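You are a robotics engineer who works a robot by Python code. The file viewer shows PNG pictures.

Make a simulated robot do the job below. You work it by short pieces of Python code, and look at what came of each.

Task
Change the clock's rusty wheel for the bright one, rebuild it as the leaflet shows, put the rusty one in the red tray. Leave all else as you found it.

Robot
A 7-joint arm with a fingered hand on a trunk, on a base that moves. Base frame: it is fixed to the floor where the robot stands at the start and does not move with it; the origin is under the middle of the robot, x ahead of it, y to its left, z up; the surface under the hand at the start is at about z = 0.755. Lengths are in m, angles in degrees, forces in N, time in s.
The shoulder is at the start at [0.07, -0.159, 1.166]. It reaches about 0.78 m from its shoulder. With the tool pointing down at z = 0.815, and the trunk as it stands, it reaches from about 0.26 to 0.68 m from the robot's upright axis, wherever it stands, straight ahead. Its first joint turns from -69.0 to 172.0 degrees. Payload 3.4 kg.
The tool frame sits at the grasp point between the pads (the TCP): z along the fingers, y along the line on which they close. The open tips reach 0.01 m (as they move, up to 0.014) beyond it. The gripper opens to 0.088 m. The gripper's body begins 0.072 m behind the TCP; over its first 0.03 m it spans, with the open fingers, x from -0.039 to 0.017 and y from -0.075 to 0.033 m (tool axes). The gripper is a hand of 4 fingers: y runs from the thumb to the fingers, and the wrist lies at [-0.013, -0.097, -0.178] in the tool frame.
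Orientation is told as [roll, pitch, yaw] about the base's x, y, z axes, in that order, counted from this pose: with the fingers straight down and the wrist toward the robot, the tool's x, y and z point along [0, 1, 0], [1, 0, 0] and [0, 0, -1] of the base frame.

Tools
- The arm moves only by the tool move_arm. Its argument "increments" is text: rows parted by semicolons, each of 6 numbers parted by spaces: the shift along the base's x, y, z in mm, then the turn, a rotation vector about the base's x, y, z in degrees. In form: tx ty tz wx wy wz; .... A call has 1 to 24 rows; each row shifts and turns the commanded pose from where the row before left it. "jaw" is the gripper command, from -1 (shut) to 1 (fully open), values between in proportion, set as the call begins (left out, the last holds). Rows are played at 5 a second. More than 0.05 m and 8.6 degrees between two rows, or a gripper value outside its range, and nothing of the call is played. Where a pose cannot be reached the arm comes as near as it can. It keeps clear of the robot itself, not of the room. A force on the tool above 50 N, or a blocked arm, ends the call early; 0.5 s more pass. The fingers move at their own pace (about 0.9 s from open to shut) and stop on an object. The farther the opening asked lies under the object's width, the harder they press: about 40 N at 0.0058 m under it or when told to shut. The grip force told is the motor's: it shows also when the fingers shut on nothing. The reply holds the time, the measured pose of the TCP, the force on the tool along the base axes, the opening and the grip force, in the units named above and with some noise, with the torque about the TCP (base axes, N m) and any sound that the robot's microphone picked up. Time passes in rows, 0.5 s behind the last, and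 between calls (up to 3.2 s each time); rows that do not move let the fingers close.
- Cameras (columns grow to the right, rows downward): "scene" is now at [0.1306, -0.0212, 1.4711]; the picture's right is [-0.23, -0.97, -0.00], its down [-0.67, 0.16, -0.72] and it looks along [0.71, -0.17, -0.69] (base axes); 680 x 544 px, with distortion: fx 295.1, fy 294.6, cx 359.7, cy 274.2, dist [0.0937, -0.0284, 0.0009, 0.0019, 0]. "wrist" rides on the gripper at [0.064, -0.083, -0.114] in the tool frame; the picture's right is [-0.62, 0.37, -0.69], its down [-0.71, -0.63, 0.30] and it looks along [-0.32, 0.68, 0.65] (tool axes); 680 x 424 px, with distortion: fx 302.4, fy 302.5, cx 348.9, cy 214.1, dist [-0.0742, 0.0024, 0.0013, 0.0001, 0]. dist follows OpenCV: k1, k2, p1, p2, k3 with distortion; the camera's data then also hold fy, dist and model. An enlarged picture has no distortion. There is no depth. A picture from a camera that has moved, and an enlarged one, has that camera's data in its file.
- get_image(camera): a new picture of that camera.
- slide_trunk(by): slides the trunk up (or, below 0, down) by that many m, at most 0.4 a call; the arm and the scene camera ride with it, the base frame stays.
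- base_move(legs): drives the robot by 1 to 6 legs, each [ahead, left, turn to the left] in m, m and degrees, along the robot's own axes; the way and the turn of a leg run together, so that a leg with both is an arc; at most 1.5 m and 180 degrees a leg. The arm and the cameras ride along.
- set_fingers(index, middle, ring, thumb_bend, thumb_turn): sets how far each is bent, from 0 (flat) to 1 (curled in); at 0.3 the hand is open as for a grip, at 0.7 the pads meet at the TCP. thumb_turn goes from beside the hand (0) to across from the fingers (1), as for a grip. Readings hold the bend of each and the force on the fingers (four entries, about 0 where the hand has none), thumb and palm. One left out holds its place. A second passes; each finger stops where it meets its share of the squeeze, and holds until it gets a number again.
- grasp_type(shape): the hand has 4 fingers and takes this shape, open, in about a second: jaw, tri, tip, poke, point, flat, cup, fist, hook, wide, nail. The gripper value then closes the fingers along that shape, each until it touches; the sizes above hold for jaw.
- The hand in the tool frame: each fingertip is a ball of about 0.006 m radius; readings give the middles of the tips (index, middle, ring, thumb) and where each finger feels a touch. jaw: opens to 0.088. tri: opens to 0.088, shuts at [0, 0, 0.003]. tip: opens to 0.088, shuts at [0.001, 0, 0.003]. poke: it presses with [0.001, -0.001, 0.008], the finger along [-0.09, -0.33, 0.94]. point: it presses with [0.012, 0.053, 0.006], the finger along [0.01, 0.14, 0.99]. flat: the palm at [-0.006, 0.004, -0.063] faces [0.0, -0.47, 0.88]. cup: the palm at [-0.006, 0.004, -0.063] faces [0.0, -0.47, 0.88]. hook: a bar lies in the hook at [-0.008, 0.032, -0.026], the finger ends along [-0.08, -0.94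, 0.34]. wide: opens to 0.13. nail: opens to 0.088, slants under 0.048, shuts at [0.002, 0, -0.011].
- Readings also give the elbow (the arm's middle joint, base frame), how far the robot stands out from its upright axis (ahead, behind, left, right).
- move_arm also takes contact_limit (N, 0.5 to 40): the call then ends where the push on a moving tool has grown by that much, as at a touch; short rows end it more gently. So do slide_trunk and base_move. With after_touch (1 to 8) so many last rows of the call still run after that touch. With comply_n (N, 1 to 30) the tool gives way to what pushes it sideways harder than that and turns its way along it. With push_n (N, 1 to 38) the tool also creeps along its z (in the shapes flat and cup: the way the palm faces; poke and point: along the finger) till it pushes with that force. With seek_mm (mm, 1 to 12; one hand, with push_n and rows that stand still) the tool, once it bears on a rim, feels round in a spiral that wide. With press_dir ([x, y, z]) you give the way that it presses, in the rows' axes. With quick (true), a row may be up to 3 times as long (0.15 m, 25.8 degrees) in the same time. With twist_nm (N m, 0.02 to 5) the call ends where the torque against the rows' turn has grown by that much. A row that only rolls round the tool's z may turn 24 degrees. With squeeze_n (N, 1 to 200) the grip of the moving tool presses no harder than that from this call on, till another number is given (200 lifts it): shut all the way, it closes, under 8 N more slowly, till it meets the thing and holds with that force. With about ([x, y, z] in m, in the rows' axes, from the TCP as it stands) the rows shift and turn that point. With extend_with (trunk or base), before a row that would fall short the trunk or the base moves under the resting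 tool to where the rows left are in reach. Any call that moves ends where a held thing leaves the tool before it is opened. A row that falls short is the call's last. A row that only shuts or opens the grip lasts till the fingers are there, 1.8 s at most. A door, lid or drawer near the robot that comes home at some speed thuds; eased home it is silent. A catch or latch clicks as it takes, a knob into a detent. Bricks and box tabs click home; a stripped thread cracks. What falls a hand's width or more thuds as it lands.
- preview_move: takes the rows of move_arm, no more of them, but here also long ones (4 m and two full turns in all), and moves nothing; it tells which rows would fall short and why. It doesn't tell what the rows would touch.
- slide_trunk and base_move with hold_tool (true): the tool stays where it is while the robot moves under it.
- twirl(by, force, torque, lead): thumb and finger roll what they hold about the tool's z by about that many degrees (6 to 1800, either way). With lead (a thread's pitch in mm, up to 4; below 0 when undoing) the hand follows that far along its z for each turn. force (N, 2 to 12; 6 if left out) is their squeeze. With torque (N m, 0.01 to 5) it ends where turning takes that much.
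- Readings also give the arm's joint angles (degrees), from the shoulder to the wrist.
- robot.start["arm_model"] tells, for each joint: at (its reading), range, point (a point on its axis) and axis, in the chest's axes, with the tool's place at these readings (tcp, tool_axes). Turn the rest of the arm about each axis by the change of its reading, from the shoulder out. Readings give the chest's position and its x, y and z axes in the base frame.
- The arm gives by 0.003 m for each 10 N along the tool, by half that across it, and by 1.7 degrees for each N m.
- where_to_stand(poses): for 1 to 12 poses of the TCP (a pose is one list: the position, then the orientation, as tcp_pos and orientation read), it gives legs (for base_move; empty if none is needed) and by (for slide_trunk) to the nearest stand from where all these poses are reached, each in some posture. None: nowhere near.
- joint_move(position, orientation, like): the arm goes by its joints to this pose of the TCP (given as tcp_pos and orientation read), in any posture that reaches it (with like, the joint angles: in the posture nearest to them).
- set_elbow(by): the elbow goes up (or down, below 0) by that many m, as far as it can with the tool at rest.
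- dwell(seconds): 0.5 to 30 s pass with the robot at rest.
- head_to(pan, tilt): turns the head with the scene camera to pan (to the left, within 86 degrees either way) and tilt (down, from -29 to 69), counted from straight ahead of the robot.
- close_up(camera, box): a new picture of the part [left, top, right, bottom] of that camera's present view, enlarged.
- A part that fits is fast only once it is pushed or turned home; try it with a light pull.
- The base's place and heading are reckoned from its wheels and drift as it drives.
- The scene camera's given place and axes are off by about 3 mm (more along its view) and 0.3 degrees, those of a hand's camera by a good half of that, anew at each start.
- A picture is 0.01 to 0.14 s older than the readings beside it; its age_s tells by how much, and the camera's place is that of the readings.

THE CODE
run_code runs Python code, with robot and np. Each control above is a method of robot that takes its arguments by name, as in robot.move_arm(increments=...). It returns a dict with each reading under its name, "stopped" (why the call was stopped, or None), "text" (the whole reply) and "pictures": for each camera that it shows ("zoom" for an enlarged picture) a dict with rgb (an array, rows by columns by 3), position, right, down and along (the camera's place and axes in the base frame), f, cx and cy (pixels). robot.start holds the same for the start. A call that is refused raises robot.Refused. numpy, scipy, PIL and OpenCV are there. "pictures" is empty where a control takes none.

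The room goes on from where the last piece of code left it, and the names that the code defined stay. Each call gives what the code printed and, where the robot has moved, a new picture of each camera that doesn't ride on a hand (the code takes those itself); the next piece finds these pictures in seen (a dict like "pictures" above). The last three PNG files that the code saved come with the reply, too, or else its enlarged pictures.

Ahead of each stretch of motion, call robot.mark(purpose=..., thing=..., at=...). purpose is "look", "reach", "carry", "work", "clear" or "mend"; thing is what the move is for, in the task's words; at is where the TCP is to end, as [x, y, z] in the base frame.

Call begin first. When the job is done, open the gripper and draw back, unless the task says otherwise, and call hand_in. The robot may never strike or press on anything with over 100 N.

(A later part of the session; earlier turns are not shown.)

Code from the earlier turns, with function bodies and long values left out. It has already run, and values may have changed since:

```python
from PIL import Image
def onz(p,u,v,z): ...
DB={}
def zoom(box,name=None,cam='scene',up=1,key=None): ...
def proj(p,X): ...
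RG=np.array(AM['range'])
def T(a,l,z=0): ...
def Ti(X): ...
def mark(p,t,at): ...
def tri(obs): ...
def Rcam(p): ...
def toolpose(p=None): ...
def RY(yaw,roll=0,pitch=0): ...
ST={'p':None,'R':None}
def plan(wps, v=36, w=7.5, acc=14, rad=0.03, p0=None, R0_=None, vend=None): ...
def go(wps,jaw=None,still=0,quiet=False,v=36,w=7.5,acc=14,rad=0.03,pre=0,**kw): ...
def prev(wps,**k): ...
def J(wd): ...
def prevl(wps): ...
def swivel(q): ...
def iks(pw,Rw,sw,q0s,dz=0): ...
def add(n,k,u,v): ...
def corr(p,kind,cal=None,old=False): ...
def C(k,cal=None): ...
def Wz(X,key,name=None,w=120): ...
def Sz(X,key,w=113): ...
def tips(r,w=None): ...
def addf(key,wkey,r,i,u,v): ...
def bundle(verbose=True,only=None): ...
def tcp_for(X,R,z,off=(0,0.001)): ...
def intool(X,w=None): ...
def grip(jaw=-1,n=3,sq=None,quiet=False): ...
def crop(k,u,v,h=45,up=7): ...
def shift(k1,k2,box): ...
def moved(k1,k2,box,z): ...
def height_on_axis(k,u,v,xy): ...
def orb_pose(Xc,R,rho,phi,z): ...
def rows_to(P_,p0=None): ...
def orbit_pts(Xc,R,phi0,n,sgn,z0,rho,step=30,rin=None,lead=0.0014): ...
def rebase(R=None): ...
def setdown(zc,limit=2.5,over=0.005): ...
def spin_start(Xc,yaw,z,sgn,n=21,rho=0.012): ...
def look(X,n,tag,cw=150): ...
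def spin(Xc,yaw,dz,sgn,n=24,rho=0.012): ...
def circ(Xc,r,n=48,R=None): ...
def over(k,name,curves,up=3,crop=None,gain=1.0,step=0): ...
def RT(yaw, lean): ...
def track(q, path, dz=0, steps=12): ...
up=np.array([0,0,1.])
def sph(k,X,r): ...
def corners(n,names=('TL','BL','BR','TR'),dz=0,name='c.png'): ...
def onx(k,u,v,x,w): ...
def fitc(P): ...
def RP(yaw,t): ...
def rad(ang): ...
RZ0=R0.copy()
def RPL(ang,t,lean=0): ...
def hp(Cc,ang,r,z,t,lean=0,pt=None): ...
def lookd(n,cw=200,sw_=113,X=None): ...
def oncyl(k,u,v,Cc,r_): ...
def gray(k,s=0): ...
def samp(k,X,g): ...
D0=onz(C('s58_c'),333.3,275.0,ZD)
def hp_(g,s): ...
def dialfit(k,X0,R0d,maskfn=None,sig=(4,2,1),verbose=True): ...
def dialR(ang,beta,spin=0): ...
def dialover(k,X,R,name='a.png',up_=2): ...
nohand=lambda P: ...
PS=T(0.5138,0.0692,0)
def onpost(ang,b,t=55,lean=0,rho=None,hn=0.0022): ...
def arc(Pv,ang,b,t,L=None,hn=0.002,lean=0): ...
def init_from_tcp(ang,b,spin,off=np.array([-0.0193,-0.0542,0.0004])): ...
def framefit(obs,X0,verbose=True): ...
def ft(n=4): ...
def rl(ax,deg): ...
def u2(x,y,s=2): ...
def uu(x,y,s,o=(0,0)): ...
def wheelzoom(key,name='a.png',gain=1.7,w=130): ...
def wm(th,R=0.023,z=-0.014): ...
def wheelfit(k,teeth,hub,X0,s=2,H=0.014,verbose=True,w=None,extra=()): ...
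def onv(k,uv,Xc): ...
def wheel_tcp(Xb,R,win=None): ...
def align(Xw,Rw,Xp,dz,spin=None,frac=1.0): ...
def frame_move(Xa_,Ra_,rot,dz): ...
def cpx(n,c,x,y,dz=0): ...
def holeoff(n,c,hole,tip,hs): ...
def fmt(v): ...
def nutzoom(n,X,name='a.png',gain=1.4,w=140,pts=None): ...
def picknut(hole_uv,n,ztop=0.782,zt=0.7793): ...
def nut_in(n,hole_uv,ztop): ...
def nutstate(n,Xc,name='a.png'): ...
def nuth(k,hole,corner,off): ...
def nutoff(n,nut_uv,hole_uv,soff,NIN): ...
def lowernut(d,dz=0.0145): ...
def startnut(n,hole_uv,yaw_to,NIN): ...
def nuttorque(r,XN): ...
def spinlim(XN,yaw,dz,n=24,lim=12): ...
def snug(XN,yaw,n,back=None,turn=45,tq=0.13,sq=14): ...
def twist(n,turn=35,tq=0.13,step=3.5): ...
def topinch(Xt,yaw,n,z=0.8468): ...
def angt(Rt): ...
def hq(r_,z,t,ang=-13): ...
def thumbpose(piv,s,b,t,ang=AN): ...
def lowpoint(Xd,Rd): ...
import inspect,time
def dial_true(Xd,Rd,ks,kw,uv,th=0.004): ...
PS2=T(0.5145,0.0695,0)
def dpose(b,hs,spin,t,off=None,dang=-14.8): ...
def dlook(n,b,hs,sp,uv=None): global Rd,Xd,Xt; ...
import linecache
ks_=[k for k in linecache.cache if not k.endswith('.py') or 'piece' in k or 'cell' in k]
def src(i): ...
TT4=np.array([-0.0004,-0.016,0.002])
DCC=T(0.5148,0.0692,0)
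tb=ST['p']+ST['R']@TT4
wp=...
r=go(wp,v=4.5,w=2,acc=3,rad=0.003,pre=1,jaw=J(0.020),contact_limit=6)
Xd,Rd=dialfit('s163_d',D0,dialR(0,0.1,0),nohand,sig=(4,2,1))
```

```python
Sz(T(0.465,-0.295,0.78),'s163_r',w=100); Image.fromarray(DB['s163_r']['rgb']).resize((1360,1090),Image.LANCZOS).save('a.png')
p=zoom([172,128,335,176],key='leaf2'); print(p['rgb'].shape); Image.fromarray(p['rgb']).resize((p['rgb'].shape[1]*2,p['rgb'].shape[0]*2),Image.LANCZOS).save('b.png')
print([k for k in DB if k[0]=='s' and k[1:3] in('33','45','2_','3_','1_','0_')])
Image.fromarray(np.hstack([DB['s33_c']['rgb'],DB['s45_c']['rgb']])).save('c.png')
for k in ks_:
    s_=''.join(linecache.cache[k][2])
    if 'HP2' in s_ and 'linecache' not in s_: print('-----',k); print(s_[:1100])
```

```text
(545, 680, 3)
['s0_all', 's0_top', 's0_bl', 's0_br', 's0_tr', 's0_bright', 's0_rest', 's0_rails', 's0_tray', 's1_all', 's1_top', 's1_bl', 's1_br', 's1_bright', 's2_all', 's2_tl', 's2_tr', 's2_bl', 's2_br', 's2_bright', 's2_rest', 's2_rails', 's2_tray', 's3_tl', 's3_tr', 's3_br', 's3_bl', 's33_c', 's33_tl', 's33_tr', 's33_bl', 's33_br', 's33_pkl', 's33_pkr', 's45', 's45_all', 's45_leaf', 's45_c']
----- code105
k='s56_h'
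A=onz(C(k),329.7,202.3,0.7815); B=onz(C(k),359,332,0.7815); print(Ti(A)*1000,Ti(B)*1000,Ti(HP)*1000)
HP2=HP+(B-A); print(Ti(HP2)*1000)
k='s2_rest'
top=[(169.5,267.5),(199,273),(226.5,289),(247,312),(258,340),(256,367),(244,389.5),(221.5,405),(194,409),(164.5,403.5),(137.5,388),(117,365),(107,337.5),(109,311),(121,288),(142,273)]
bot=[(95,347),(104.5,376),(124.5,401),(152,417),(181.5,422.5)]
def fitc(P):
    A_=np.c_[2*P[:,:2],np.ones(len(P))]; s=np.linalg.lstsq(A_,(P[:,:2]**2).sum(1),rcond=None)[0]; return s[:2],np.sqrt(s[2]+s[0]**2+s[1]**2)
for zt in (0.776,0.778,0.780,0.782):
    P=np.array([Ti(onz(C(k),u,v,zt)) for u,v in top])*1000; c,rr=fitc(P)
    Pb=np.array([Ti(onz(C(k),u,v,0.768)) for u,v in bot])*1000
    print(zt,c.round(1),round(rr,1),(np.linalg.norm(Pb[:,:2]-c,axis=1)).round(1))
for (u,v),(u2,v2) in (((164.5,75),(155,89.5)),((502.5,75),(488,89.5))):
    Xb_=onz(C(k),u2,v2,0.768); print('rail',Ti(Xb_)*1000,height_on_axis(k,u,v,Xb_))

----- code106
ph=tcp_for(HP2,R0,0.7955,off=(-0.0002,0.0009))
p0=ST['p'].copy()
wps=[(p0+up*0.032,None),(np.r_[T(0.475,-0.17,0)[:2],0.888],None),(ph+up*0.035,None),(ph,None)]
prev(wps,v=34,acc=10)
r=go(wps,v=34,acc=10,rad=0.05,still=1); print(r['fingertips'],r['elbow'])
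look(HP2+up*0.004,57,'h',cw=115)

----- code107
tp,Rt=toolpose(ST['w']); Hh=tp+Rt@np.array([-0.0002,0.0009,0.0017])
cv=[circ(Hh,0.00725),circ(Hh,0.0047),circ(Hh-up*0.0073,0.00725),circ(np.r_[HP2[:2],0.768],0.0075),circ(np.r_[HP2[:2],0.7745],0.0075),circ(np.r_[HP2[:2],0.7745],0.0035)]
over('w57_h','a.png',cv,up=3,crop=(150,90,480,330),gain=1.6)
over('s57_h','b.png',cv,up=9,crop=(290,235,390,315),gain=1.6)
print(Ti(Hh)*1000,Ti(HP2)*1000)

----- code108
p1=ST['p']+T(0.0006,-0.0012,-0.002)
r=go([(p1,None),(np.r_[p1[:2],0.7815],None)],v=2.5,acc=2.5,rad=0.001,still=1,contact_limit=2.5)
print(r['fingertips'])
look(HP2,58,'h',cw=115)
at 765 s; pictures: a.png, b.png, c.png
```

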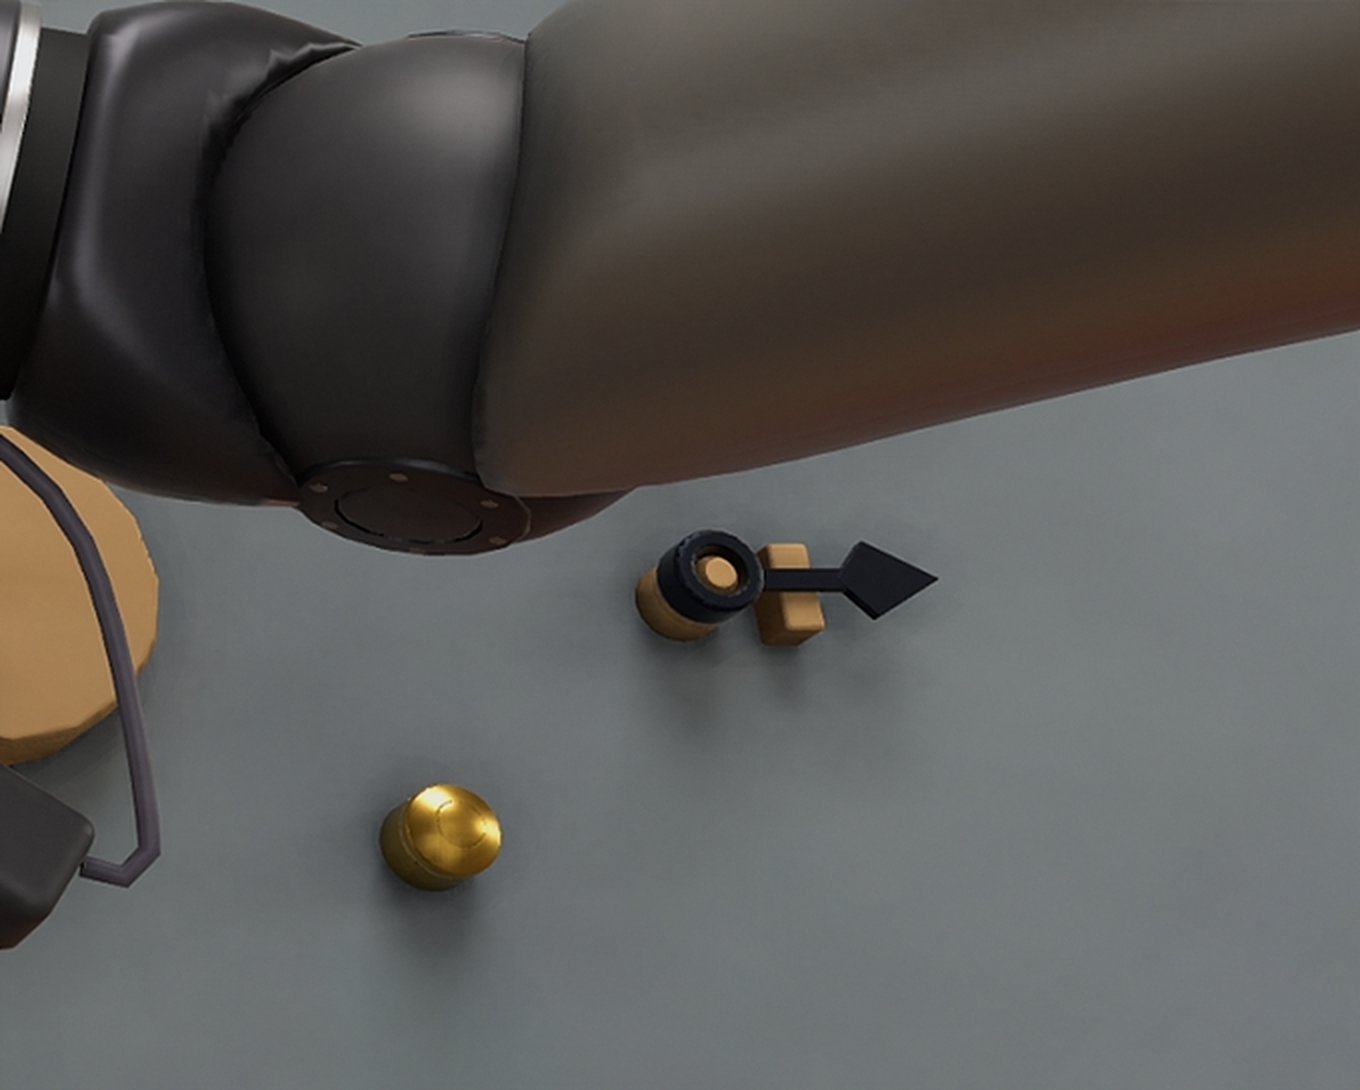

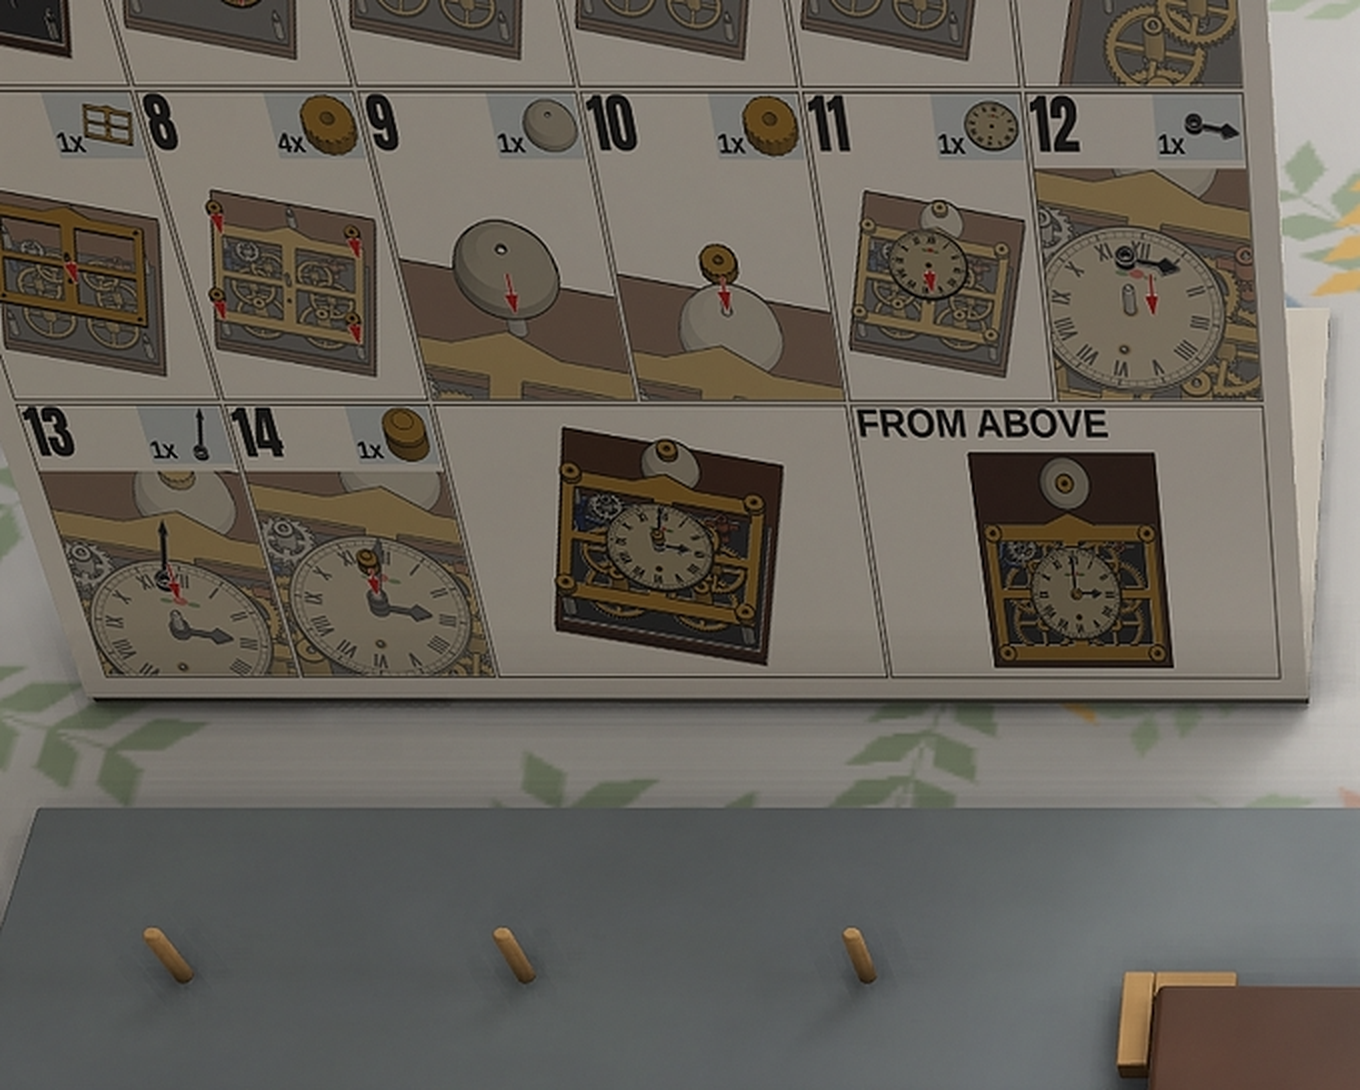

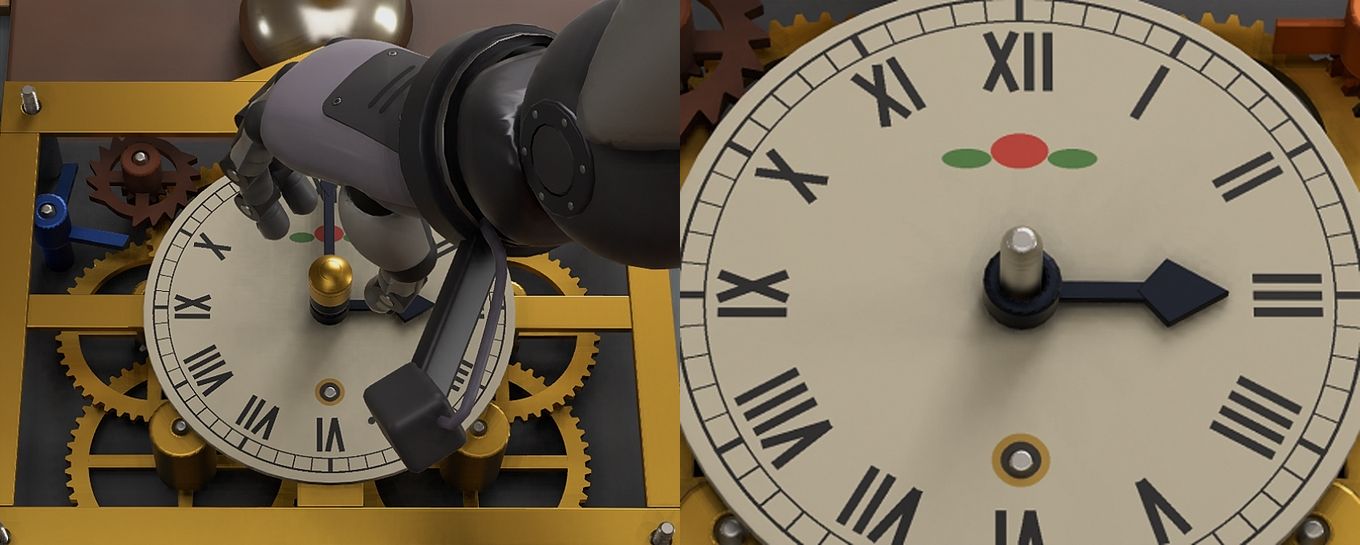

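```python
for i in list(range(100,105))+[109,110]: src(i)
for i in (55,56,57,58):
    tp,Rt=toolpose(DB['w%d'%i]); print(i,(Ti(tp)*1000).round(1),angt(Rt))
Image.fromarray(np.vstack([np.hstack([DB['w56_c']['rgb'],DB['w57_h']['rgb']]),np.hstack([DB['w58_h']['rgb'],DB['w55_c']['rgb'] if 'w55_c' in DB else DB['w58_h']['rgb']])])).save('a.png')
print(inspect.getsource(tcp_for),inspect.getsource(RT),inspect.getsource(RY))
```

```text
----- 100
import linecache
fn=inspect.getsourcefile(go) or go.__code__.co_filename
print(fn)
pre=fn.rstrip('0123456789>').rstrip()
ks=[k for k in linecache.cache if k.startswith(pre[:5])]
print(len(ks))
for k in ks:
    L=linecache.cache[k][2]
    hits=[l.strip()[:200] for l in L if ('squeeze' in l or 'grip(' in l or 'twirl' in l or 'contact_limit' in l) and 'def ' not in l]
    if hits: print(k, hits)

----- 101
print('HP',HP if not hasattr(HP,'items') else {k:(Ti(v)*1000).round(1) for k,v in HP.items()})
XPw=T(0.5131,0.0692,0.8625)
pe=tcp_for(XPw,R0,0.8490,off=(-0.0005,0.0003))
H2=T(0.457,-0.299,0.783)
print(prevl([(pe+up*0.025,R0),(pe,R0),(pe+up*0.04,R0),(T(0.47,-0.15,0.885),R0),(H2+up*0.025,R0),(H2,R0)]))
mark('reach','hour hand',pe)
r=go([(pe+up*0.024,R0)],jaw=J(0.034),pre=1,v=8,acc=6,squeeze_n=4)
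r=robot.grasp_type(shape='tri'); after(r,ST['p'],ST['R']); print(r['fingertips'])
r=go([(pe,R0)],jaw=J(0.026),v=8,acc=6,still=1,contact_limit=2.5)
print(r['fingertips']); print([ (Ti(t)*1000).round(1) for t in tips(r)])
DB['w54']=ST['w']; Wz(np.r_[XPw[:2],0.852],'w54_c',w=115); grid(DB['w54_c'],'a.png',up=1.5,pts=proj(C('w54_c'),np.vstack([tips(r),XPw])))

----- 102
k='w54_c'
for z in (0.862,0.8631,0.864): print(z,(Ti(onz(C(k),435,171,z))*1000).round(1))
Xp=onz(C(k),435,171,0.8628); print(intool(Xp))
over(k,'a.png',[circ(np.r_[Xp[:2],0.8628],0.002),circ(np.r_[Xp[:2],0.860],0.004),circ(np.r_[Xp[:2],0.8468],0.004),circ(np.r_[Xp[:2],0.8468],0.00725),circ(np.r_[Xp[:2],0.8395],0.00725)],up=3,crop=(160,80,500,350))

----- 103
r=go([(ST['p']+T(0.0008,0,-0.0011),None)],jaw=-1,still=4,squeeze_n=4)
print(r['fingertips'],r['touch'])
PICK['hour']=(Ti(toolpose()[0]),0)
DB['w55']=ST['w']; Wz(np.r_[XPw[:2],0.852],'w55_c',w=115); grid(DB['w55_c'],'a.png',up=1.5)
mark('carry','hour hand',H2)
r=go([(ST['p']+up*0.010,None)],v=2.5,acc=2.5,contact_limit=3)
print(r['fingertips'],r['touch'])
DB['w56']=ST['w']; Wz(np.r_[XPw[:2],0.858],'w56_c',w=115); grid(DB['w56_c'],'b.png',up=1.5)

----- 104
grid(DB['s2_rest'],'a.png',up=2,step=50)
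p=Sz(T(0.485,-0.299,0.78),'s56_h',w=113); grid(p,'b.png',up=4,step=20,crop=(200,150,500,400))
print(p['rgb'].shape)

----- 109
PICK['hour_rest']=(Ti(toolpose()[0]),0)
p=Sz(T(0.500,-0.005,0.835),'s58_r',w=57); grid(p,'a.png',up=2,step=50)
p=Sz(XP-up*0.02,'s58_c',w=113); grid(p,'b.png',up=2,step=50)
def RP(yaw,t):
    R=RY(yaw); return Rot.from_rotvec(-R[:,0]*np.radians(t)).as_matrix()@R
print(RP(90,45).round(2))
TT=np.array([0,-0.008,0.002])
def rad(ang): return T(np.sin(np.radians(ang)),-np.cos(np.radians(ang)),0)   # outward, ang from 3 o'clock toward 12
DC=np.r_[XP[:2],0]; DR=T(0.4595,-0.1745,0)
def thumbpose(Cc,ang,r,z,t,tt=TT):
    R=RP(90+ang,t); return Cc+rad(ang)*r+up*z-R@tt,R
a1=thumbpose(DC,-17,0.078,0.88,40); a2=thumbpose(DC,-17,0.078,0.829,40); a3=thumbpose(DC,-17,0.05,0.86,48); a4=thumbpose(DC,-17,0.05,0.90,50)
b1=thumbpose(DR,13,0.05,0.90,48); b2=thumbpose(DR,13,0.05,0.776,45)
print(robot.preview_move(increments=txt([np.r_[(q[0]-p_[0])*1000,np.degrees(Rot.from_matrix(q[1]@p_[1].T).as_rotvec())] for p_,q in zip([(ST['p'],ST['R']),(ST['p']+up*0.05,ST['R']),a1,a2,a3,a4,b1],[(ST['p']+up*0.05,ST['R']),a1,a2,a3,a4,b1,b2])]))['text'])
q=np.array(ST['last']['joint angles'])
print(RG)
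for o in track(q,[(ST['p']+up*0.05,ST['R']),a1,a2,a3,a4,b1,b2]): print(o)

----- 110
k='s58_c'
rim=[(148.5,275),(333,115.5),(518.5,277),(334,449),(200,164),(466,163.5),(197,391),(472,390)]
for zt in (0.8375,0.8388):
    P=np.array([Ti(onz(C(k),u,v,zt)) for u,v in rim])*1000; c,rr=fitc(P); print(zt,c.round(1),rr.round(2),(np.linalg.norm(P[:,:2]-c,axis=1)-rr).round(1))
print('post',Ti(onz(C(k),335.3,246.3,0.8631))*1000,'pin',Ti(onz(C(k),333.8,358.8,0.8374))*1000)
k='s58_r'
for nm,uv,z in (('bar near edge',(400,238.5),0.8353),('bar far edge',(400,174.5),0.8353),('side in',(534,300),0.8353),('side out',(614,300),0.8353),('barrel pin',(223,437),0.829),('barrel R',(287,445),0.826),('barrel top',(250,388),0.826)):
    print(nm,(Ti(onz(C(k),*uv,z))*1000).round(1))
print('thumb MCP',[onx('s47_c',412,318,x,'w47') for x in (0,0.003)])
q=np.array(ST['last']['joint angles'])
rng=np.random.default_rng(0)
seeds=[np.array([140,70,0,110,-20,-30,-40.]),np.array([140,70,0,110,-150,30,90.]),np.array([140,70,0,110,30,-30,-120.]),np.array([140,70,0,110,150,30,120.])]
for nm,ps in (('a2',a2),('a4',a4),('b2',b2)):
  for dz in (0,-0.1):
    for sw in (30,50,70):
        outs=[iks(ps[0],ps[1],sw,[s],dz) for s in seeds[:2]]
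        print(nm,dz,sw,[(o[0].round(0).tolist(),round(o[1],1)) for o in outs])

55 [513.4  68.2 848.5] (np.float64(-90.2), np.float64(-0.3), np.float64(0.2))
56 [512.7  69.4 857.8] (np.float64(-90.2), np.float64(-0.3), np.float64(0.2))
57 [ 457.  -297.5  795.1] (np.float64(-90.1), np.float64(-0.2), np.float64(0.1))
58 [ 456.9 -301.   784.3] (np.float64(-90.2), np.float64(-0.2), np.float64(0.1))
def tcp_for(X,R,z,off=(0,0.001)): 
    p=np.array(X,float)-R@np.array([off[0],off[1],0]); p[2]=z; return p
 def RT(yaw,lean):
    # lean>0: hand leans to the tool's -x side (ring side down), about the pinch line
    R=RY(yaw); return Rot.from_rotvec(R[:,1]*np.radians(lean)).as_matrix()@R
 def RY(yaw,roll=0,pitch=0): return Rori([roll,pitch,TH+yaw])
at 765 s; pictures: a.png
```

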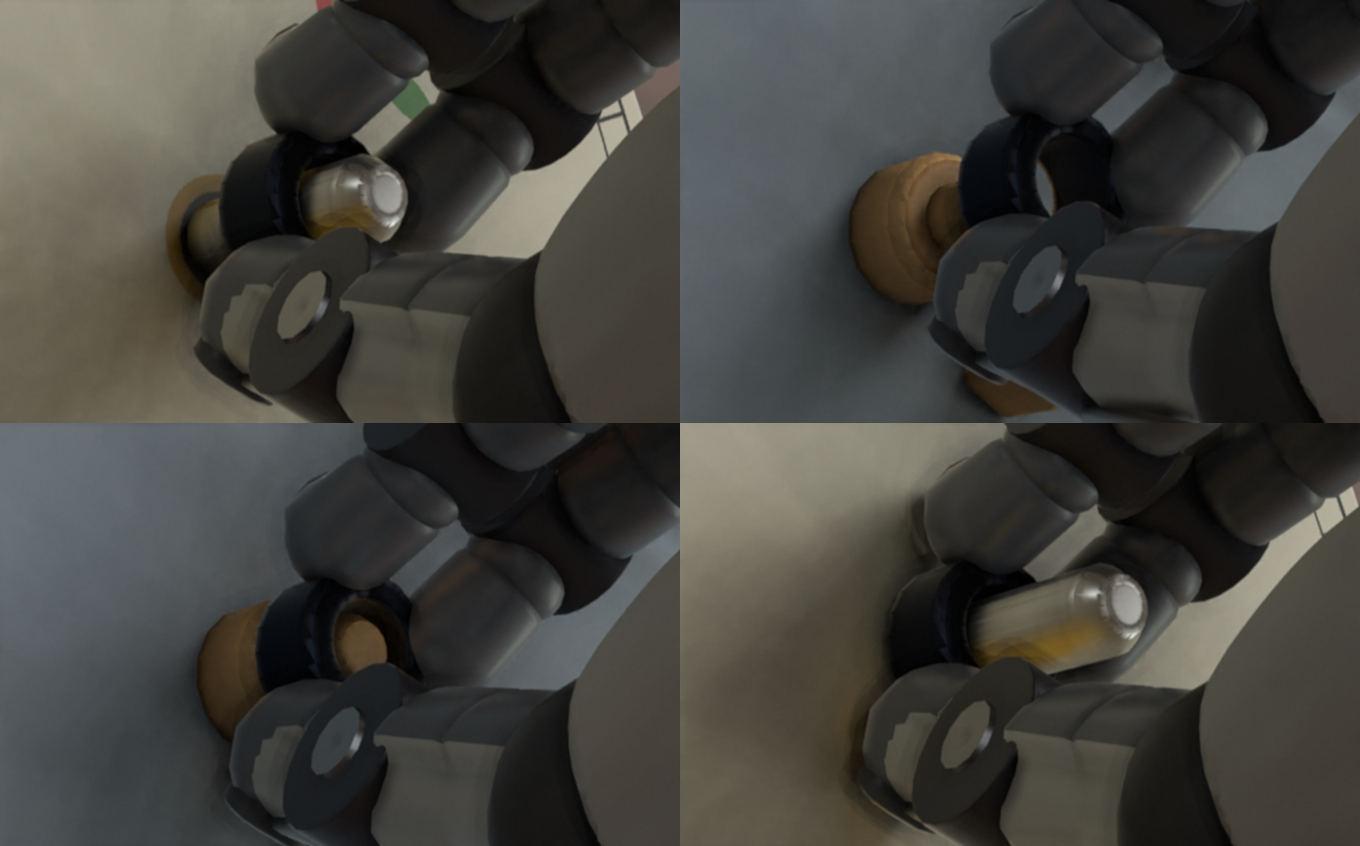

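```python
c=C('s163_r')
for z in (0.781,0.782,0.783): print(z,(Ti(onz(c,718/2,570/2,z))*1000).round(1))
print('tip',(Ti(onz(c,938/2,579/2,0.7785))*1000).round(1),'cap',(Ti(onz(c,452/2,829/2,0.7813))*1000).round(1))
HH=T(0.4578,-0.3008,0.782)
pg=tcp_for(HH,RZ0,0.7840,off=(-0.0002,0.0009)); print(Ti(pg)*1000)
path=[(T(0.487,-0.06,0.905),RP(55,32)),(T(0.468,-0.22,0.875),RP(15,8)),(pg+up*0.05,RZ0),(pg+up*0.014,RZ0)]
print(prevl(path+[(pg,RZ0)]))
ph=tcp_for(PS2,RZ0,0.8485,off=(-0.0002,0.0009))
for o in track(np.array(ST['last']['joint angles']),path+[(pg,RZ0),(pg+up*0.04,RZ0),(T(0.475,-0.17,0.888),RZ0),(ph+up*0.04,RZ0),(ph,RZ0)]): print(o)
print(len(plan(path,36,7.5,12,0.04)[0]),RG)
```

```text
0.781 [ 459.6 -301.2  781. ]
0.782 [ 459.2 -300.6  782. ]
0.783 [ 458.9 -300.1  783. ]
tip [ 458.7 -340.2  778.5] cap [ 413.8 -246.4  781.3]
[ 456.9 -300.6  784. ]
every row is in reach
(array([ 138.,   54.,  -13.,  128., -102.,   42.,   -3.]), np.float64(0.0), 31)
(array([151.,  43., -36., 131., -61.,  35.,  -9.]), np.float64(0.0), 13)
(array([146.,  48., -37., 120., -56.,  28.,  -2.]), np.float64(0.0), 10)
(array([136.,  53., -31., 115., -53.,  30.,  -7.]), np.float64(0.0), 10)
(array([132.,  55., -28., 113., -52.,  30.,  -9.]), np.float64(0.0), 10)
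(array([143.,  49., -36., 119., -55.,  28.,  -4.]), np.float64(0.0), 9)
(array([144.,  23., -21., 141., -24.,  37.,  -9.]), np.float64(0.0), 5)
(array([142., -20.,  22., 131.,  33.,  31.,  -4.]), np.float64(0.0), -1)
(array([132., -22.,  19., 127.,  30.,  37.,  -2.]), np.float64(0.0), 1)
16 [[ -66.  170.]
 [ -23.  147.]
 [-147.  147.]
 [   2.  144.]
 [-164.  164.]
 [-115.  115.]
 [-172.  172.]]
at 765 s; pictures: scene
```

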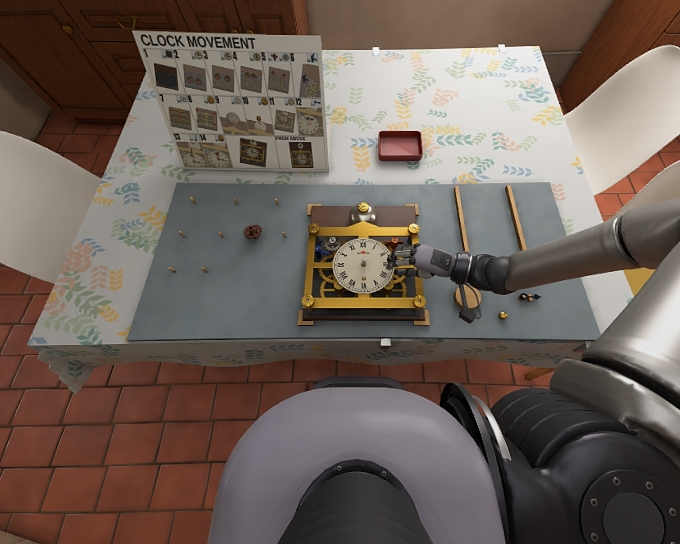

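```python
full=path+[(pg,RZ0),(pg+up*0.04,RZ0),(T(0.475,-0.17,0.888),RZ0),(ph+up*0.04,RZ0),(ph,RZ0)]
print(prevl(full))
q0=np.array(ST['last']['joint angles'])
for nm,ps in (('rest',(pg,RZ0)),('clock',(ph,RZ0)),('clock hi',(ph+up*0.04,RZ0))):
    for sw in (0,10,20,30,40,50):
        o=iks(ps[0],ps[1],sw,[np.array([132,20,0,120,-20,35,-5.])]); print(nm,sw,o[0].round(0),round(o[1],1))
```

```text
every row is in reach
rest 0 [126.  47. -28. 113. -53.  37.   0.] 0.0
rest 10 [132.  55. -28. 113. -52.  30.  -9.] 0.0
rest 20 [140.  62. -29. 113. -47.  24. -20.] 0.0
rest 30 [151.  69. -34. 113. -37.  18. -37.] 0.0
rest 40 [169.  76. -46. 113. -18.  15. -63.] 0.0
rest 50 [169.  76. -46. 113. -18.  15. -63.] 0.4
clock 0 [132. -22.  19. 127.  30.  37.  -2.] 0.0
clock 10 [129. -14.  22. 127.  34.  41. -13.] 0.0
clock 20 [125.  -6.  26. 127.  37.  46. -23.] 0.0
clock 30 [121.   2.  30. 127.  38.  52. -32.] 0.0
clock 40 [116.  10.  34. 127.  39.  57. -41.] 0.0
clock 50 [110.  17.  40. 127.  38.  63. -49.] 0.0
clock hi 0 [141. -19.  22. 131.  34.  32.  -6.] 0.0
clock hi 10 [137. -11.  25. 131.  40.  37. -18.] 0.0
clock hi 20 [133.  -3.  29. 131.  43.  43. -29.] 0.0
clock hi 30 [128.   5.  32. 131.  45.  49. -38.] 0.0
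clock hi 40 [123.  13.  37. 131.  45.  56. -45.] 0.0
clock hi 50 [117.  20.  43. 131.  45.  62. -53.] 0.0
at 765 s; pictures: scene
```

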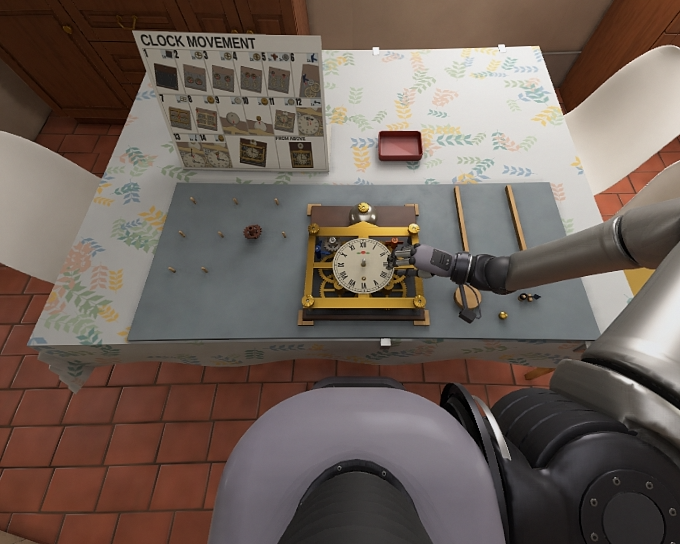

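```python
pg=tcp_for(T(0.4584,-0.3005,0.782),RZ0,0.7840,off=(-0.0002,0.0009))
path=[(T(0.487,-0.06,0.905),RP(55,32)),(T(0.468,-0.22,0.875),RP(15,8)),(pg+up*0.05,RZ0),(pg+up*0.014,RZ0)]
mark('reach','hour hand',pg)
r=go(path,v=34,acc=10,rad=0.04,still=1,jaw=J(0.028),squeeze_n=4); print(r['fingertips'],r['elbow'])
HH=T(0.4584,-0.3005,0.782)
nutzoom(164,HH,w=115,pts=np.vstack([circ(HH,0.00725),circ(HH,0.0047),circ(HH-up*0.0073,0.00725),tips(r)]),gain=1.7)
```

```text
table pose [ 457.5 -300.   799.2] err [0.  0.3 1.2] rot err [-0.08  0.17  0.1 ]
clock: 768.2 | wrist_force: [0.6, 0.3, -0.3] | wrist_torque: [-0.01, -0.01, 0.02] | grip_width: 0.0253 | grip_force: 0.0 | finger forces: [0.1, 0.0, 0.1, 0.0, 0.0, 0.1] | joint angles: [135.5, 51.8, -30.4, 115.5, -52.0, 30.2, -6.6] | stopped: None
   > joints allow a turn about the tool's z of: [310.0, -10.0]
[[0.0084, 0.0199, 0.0032], [-0.0076, 0.0194, 0.0029], [-0.021, -0.006, -0.0469], [0.0004, -0.021, 0.0031]] [0.249, -0.3559, 1.2648]
at 768 s; pictures: scene, a.png
```

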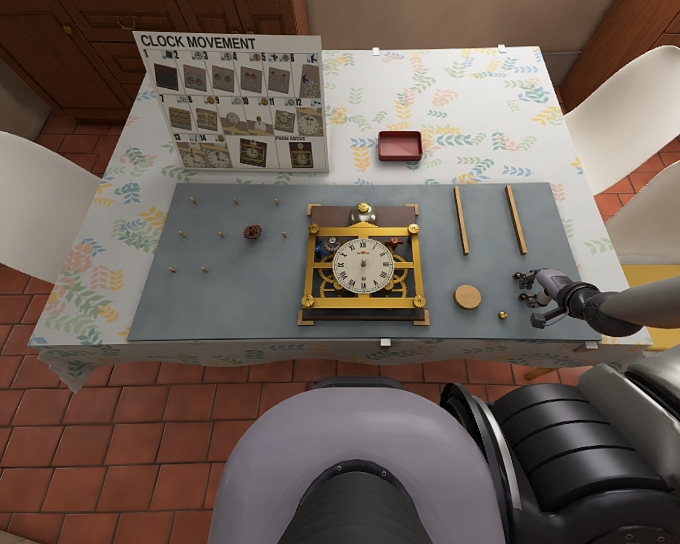

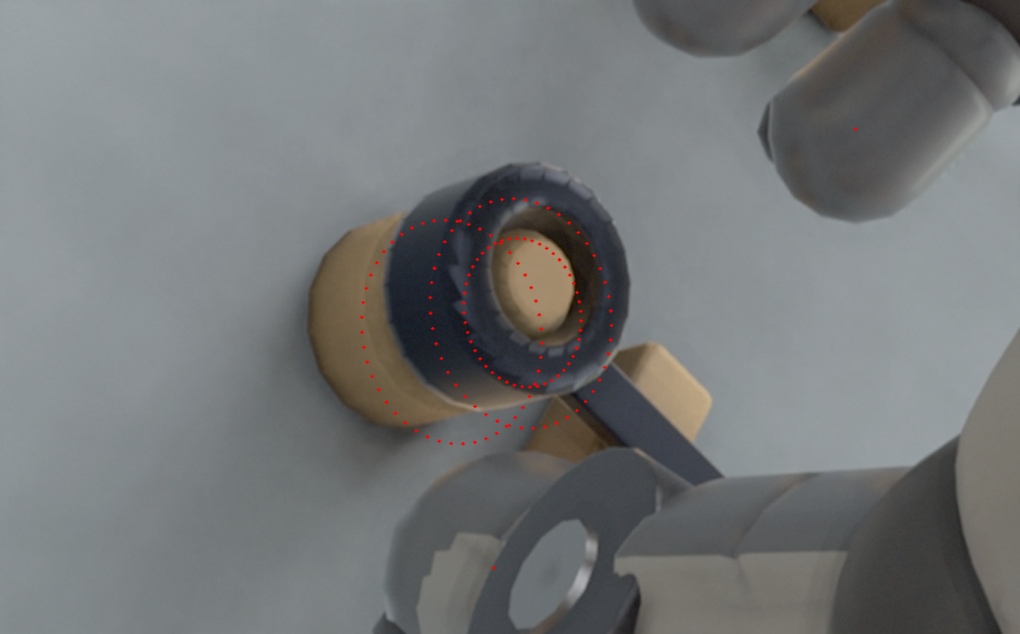

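```python
k='w164_n'
for z in (0.781,0.782,0.783,0.784): print(z,(Ti(onz(C(k),541/1.5,278/1.5,z))*1000).round(1))
X,e=tri([(C('s163_r'),718/2,570/2),(C(k),541/1.5,278/1.5)]); print((Ti(X)*1000).round(1),e,intool(X))
from scipy.optimize import least_squares
def circfit(k,pts,r_,X0,zfix=None,R=None):
    pts=np.array(pts,float)
    def f(x):
        X=X0+T(x[0],x[1],x[2] if zfix is None else 0)/1000
        if zfix is not None: X[2]=zfix
        uv=proj(C(k),circ(X,r_,360,R)); return np.array([np.min(np.linalg.norm(uv-p,axis=1)) for p in pts])
    s=least_squares(f,[0,0,0.],diff_step=None,x_scale=1); X=X0+T(*s.x)/1000
    if zfix is not None: X[2]=zfix
    return X,s.fun
over(k,'a.png',[circ(X,0.00725),circ(X,0.0047),circ(X-up*0.0073,0.00725),circ(np.r_[X[:2],0.768],0.0075)],up=2,gain=1.8)
print('prev release: hub',(Ti(onz(C('w58_h'),359,223,0.7822))*1000).round(1),intool(onz(C('w58_h'),359,223,0.7822),DB['w58']))
```

```text
0.781 [ 461.8 -300.9  781. ]
0.782 [ 461.1 -300.4  782. ]
0.783 [ 460.5 -299.9  783. ]
0.784 [ 459.8 -299.4  784. ]
[ 457.1 -297.3  788. ] [np.float64(0.1), np.float64(0.1)] [ 2.73 -0.41 11.23]
prev release: hub [ 458.2 -300.5  782.2] [0.44 1.25 2.1 ]
at 768 s; pictures: a.png
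```

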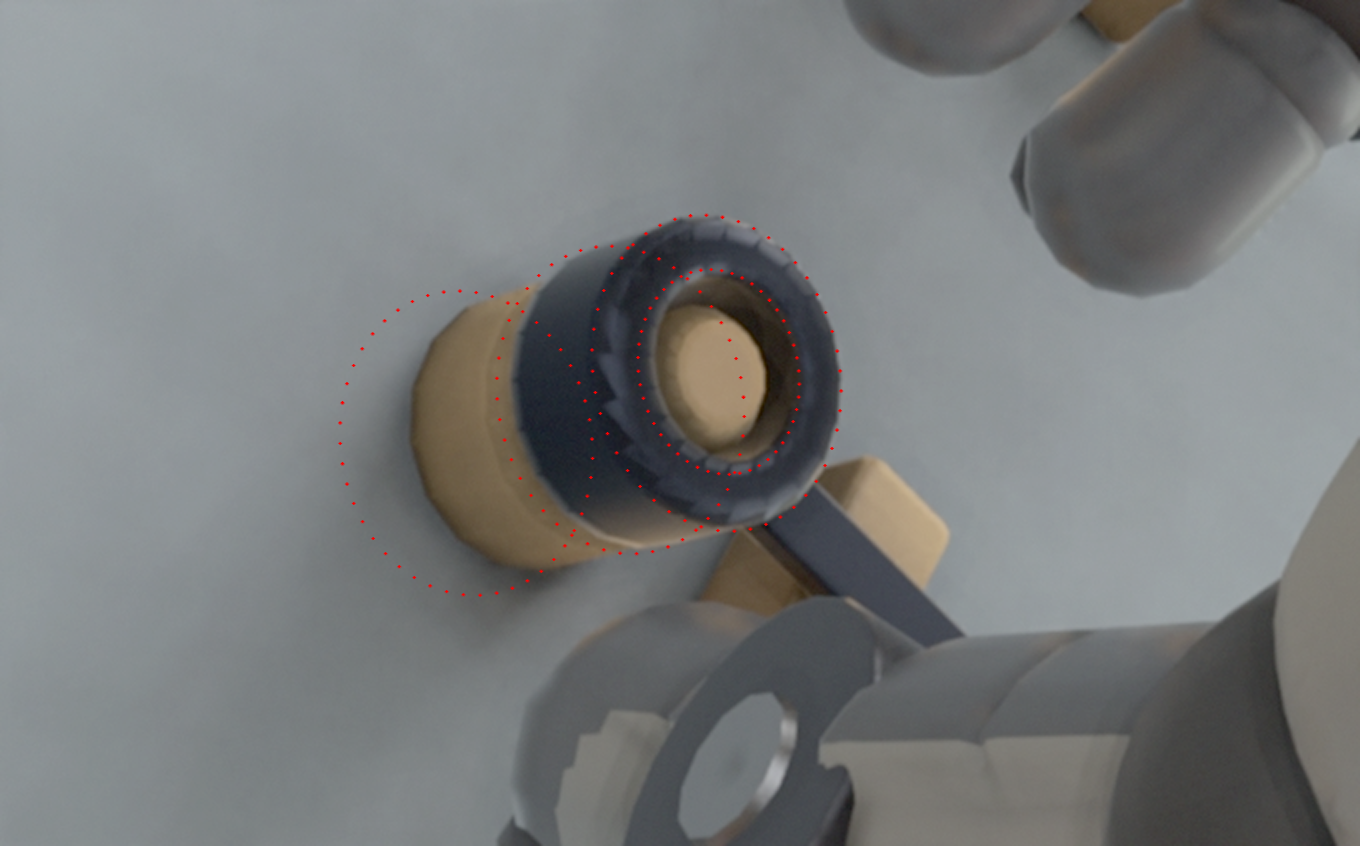

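```python
Sz(HH+up*0.008,'s164_h',w=60); r=ST['last']
over('s164_h','b.png',[tips(r),circ(T(0.4592,-0.3006,0.782),0.00725)]+[circ(t,0.006,24,Rcam(DB['s164_h'])) for t in tips(r)[[0,1,3]]],up=2,gain=1.5)
ims=[]
for k,Xf in (('w164_n',T(0.4611,-0.3004,0.782)),('w58_h',T(0.4582,-0.3005,0.7822)),('w57_h',T(0.4582,-0.3005,0.7822))):
    over(k,'t.png',[circ(Xf,0.00725),circ(Xf,0.0047),circ(Xf-up*0.0073,0.00725),circ(np.r_[Xf[:2],0.768],0.0075)],up=2,gain=1.8,crop=(120,70,480,330)); ims.append(np.array(Image.open('t.png').convert('RGB')))
Image.fromarray(np.vstack([np.hstack(ims[:2]),np.hstack([ims[2],ims[2]*0])])).save('a.png')
import os; os.remove('t.png')
```

```text
at 768 s; pictures: b.png, a.png
```

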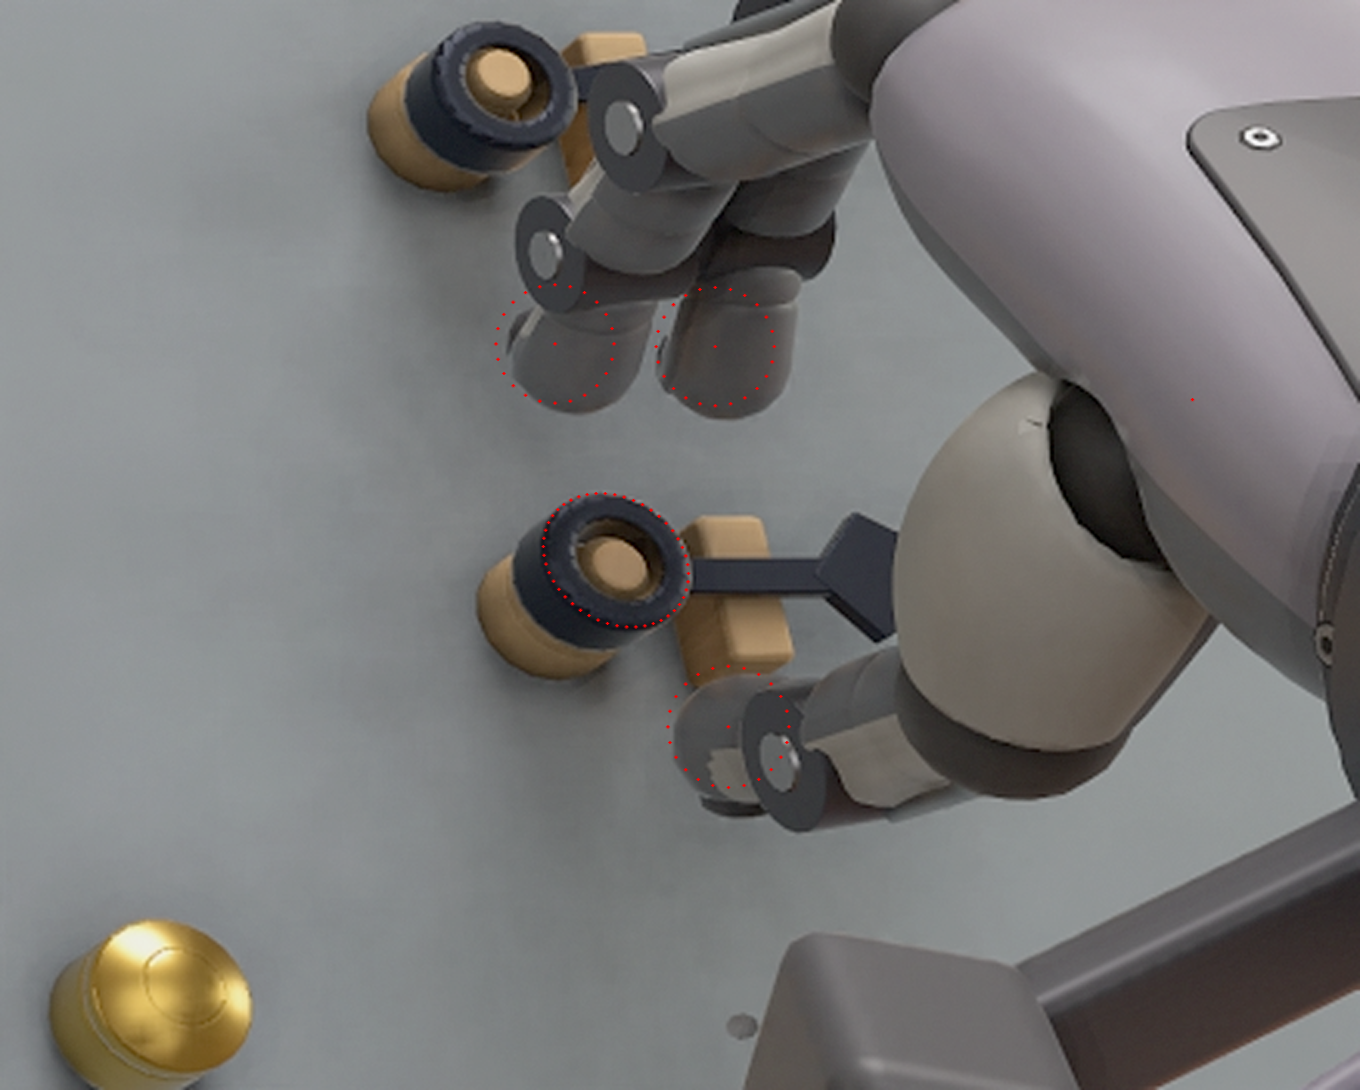

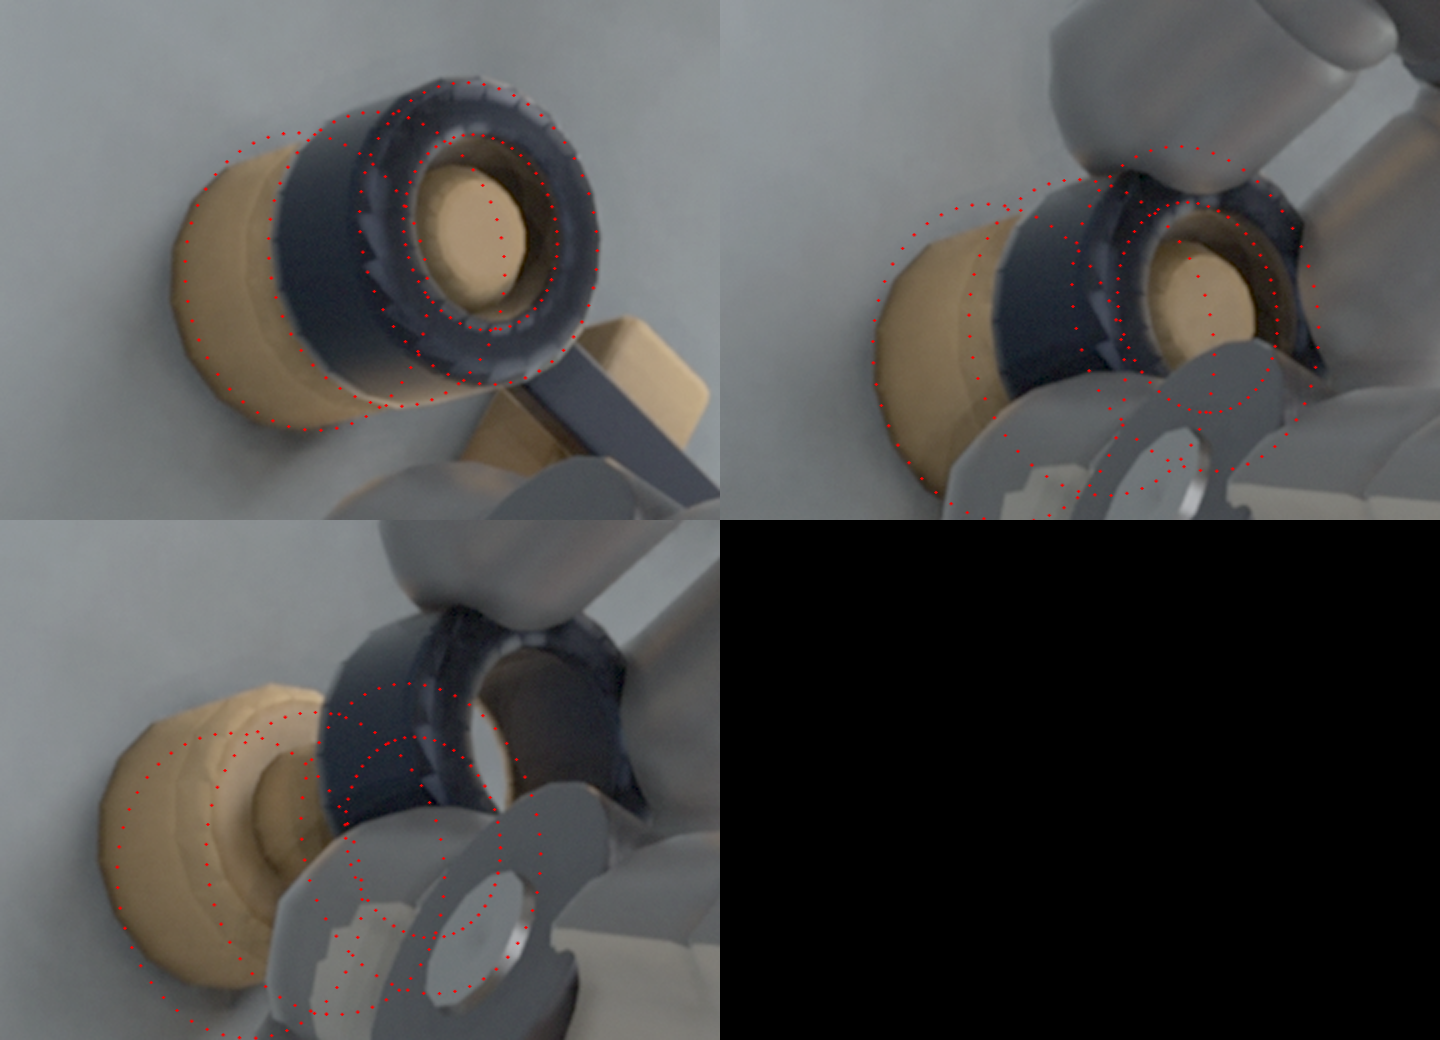

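```python
p1=ST['p']+T(0.0024,0.0001,0)
r=go([(p1-up*0.004,None),(np.r_[p1[:2],0.7828],None)],v=6,acc=4,rad=0.002,jaw=J(0.022))
r=grip(-1,3,4); print(r.get('touch'))
tp,Rt=toolpose(ST['w']); Hh=tp+Rt@np.array([-0.0002,0.0009,0.0017])
nutzoom(165,Hh,w=115,pts=np.vstack([circ(Hh,0.00725),circ(Hh,0.0047),circ(Hh-up*0.0073,0.00725),tips(r)]),gain=1.8)
```

```text
table pose [ 459.  -300.4  783.8] err [-0.9 -0.2  1. ] rot err [0.01 0.21 0.19]
clock: 769.5 | wrist_force: [0.5, 0.0, -0.4] | wrist_torque: [0.01, -0.02, 0.05] | grip_width: 0.0204 | grip_force: 0.1 | finger forces: [0.1, 0.0, 0.0, 0.1, 0.0, 0.0] | joint angles: [130.9, 53.4, -26.5, 113.0, -50.8, 30.5, -8.1] | stopped: None
   > joints allow a turn about the tool's z of: [320.0, -10.0]
table pose [ 458.6 -300.6  783.9] err [-1.3 -0.4  1.1] rot err [0.01 0.2  0.18]
clock: 771.1 | wrist_force: [-2.6, -0.1, -0.3] | wrist_torque: [-0.03, -0.01, 0.0] | grip_width: 0.0044 | grip_force: 3.0 | finger forces: [1.8, 1.5, 0.1, 0.1, 4.1, 0.1] | joint angles: [131.0, 53.4, -26.5, 113.0, -50.8, 30.5, -8.1] | stopped: None
   > mean force: [-0.83, 0.0, 0.14]
   > touch: [[0.0055, 0.0049, 0.0042], [-0.0054, 0.0035, 0.0031], -, [0.0027, -0.0073, 0.0027]]
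   > joints allow a turn about the tool's z of: [320.0, -10.0]
   tips [[0.0077, 0.0092, 0.0044], [-0.008, 0.0079, 0.0033], [-0.02, -0.0053, -0.0511], [0.0002, -0.0114, 0.003]]
[[0.0055, 0.0049, 0.0042], [-0.0054, 0.0035, 0.0031], None, [0.0027, -0.0073, 0.0027]]
at 771 s; pictures: scene, a.png
```

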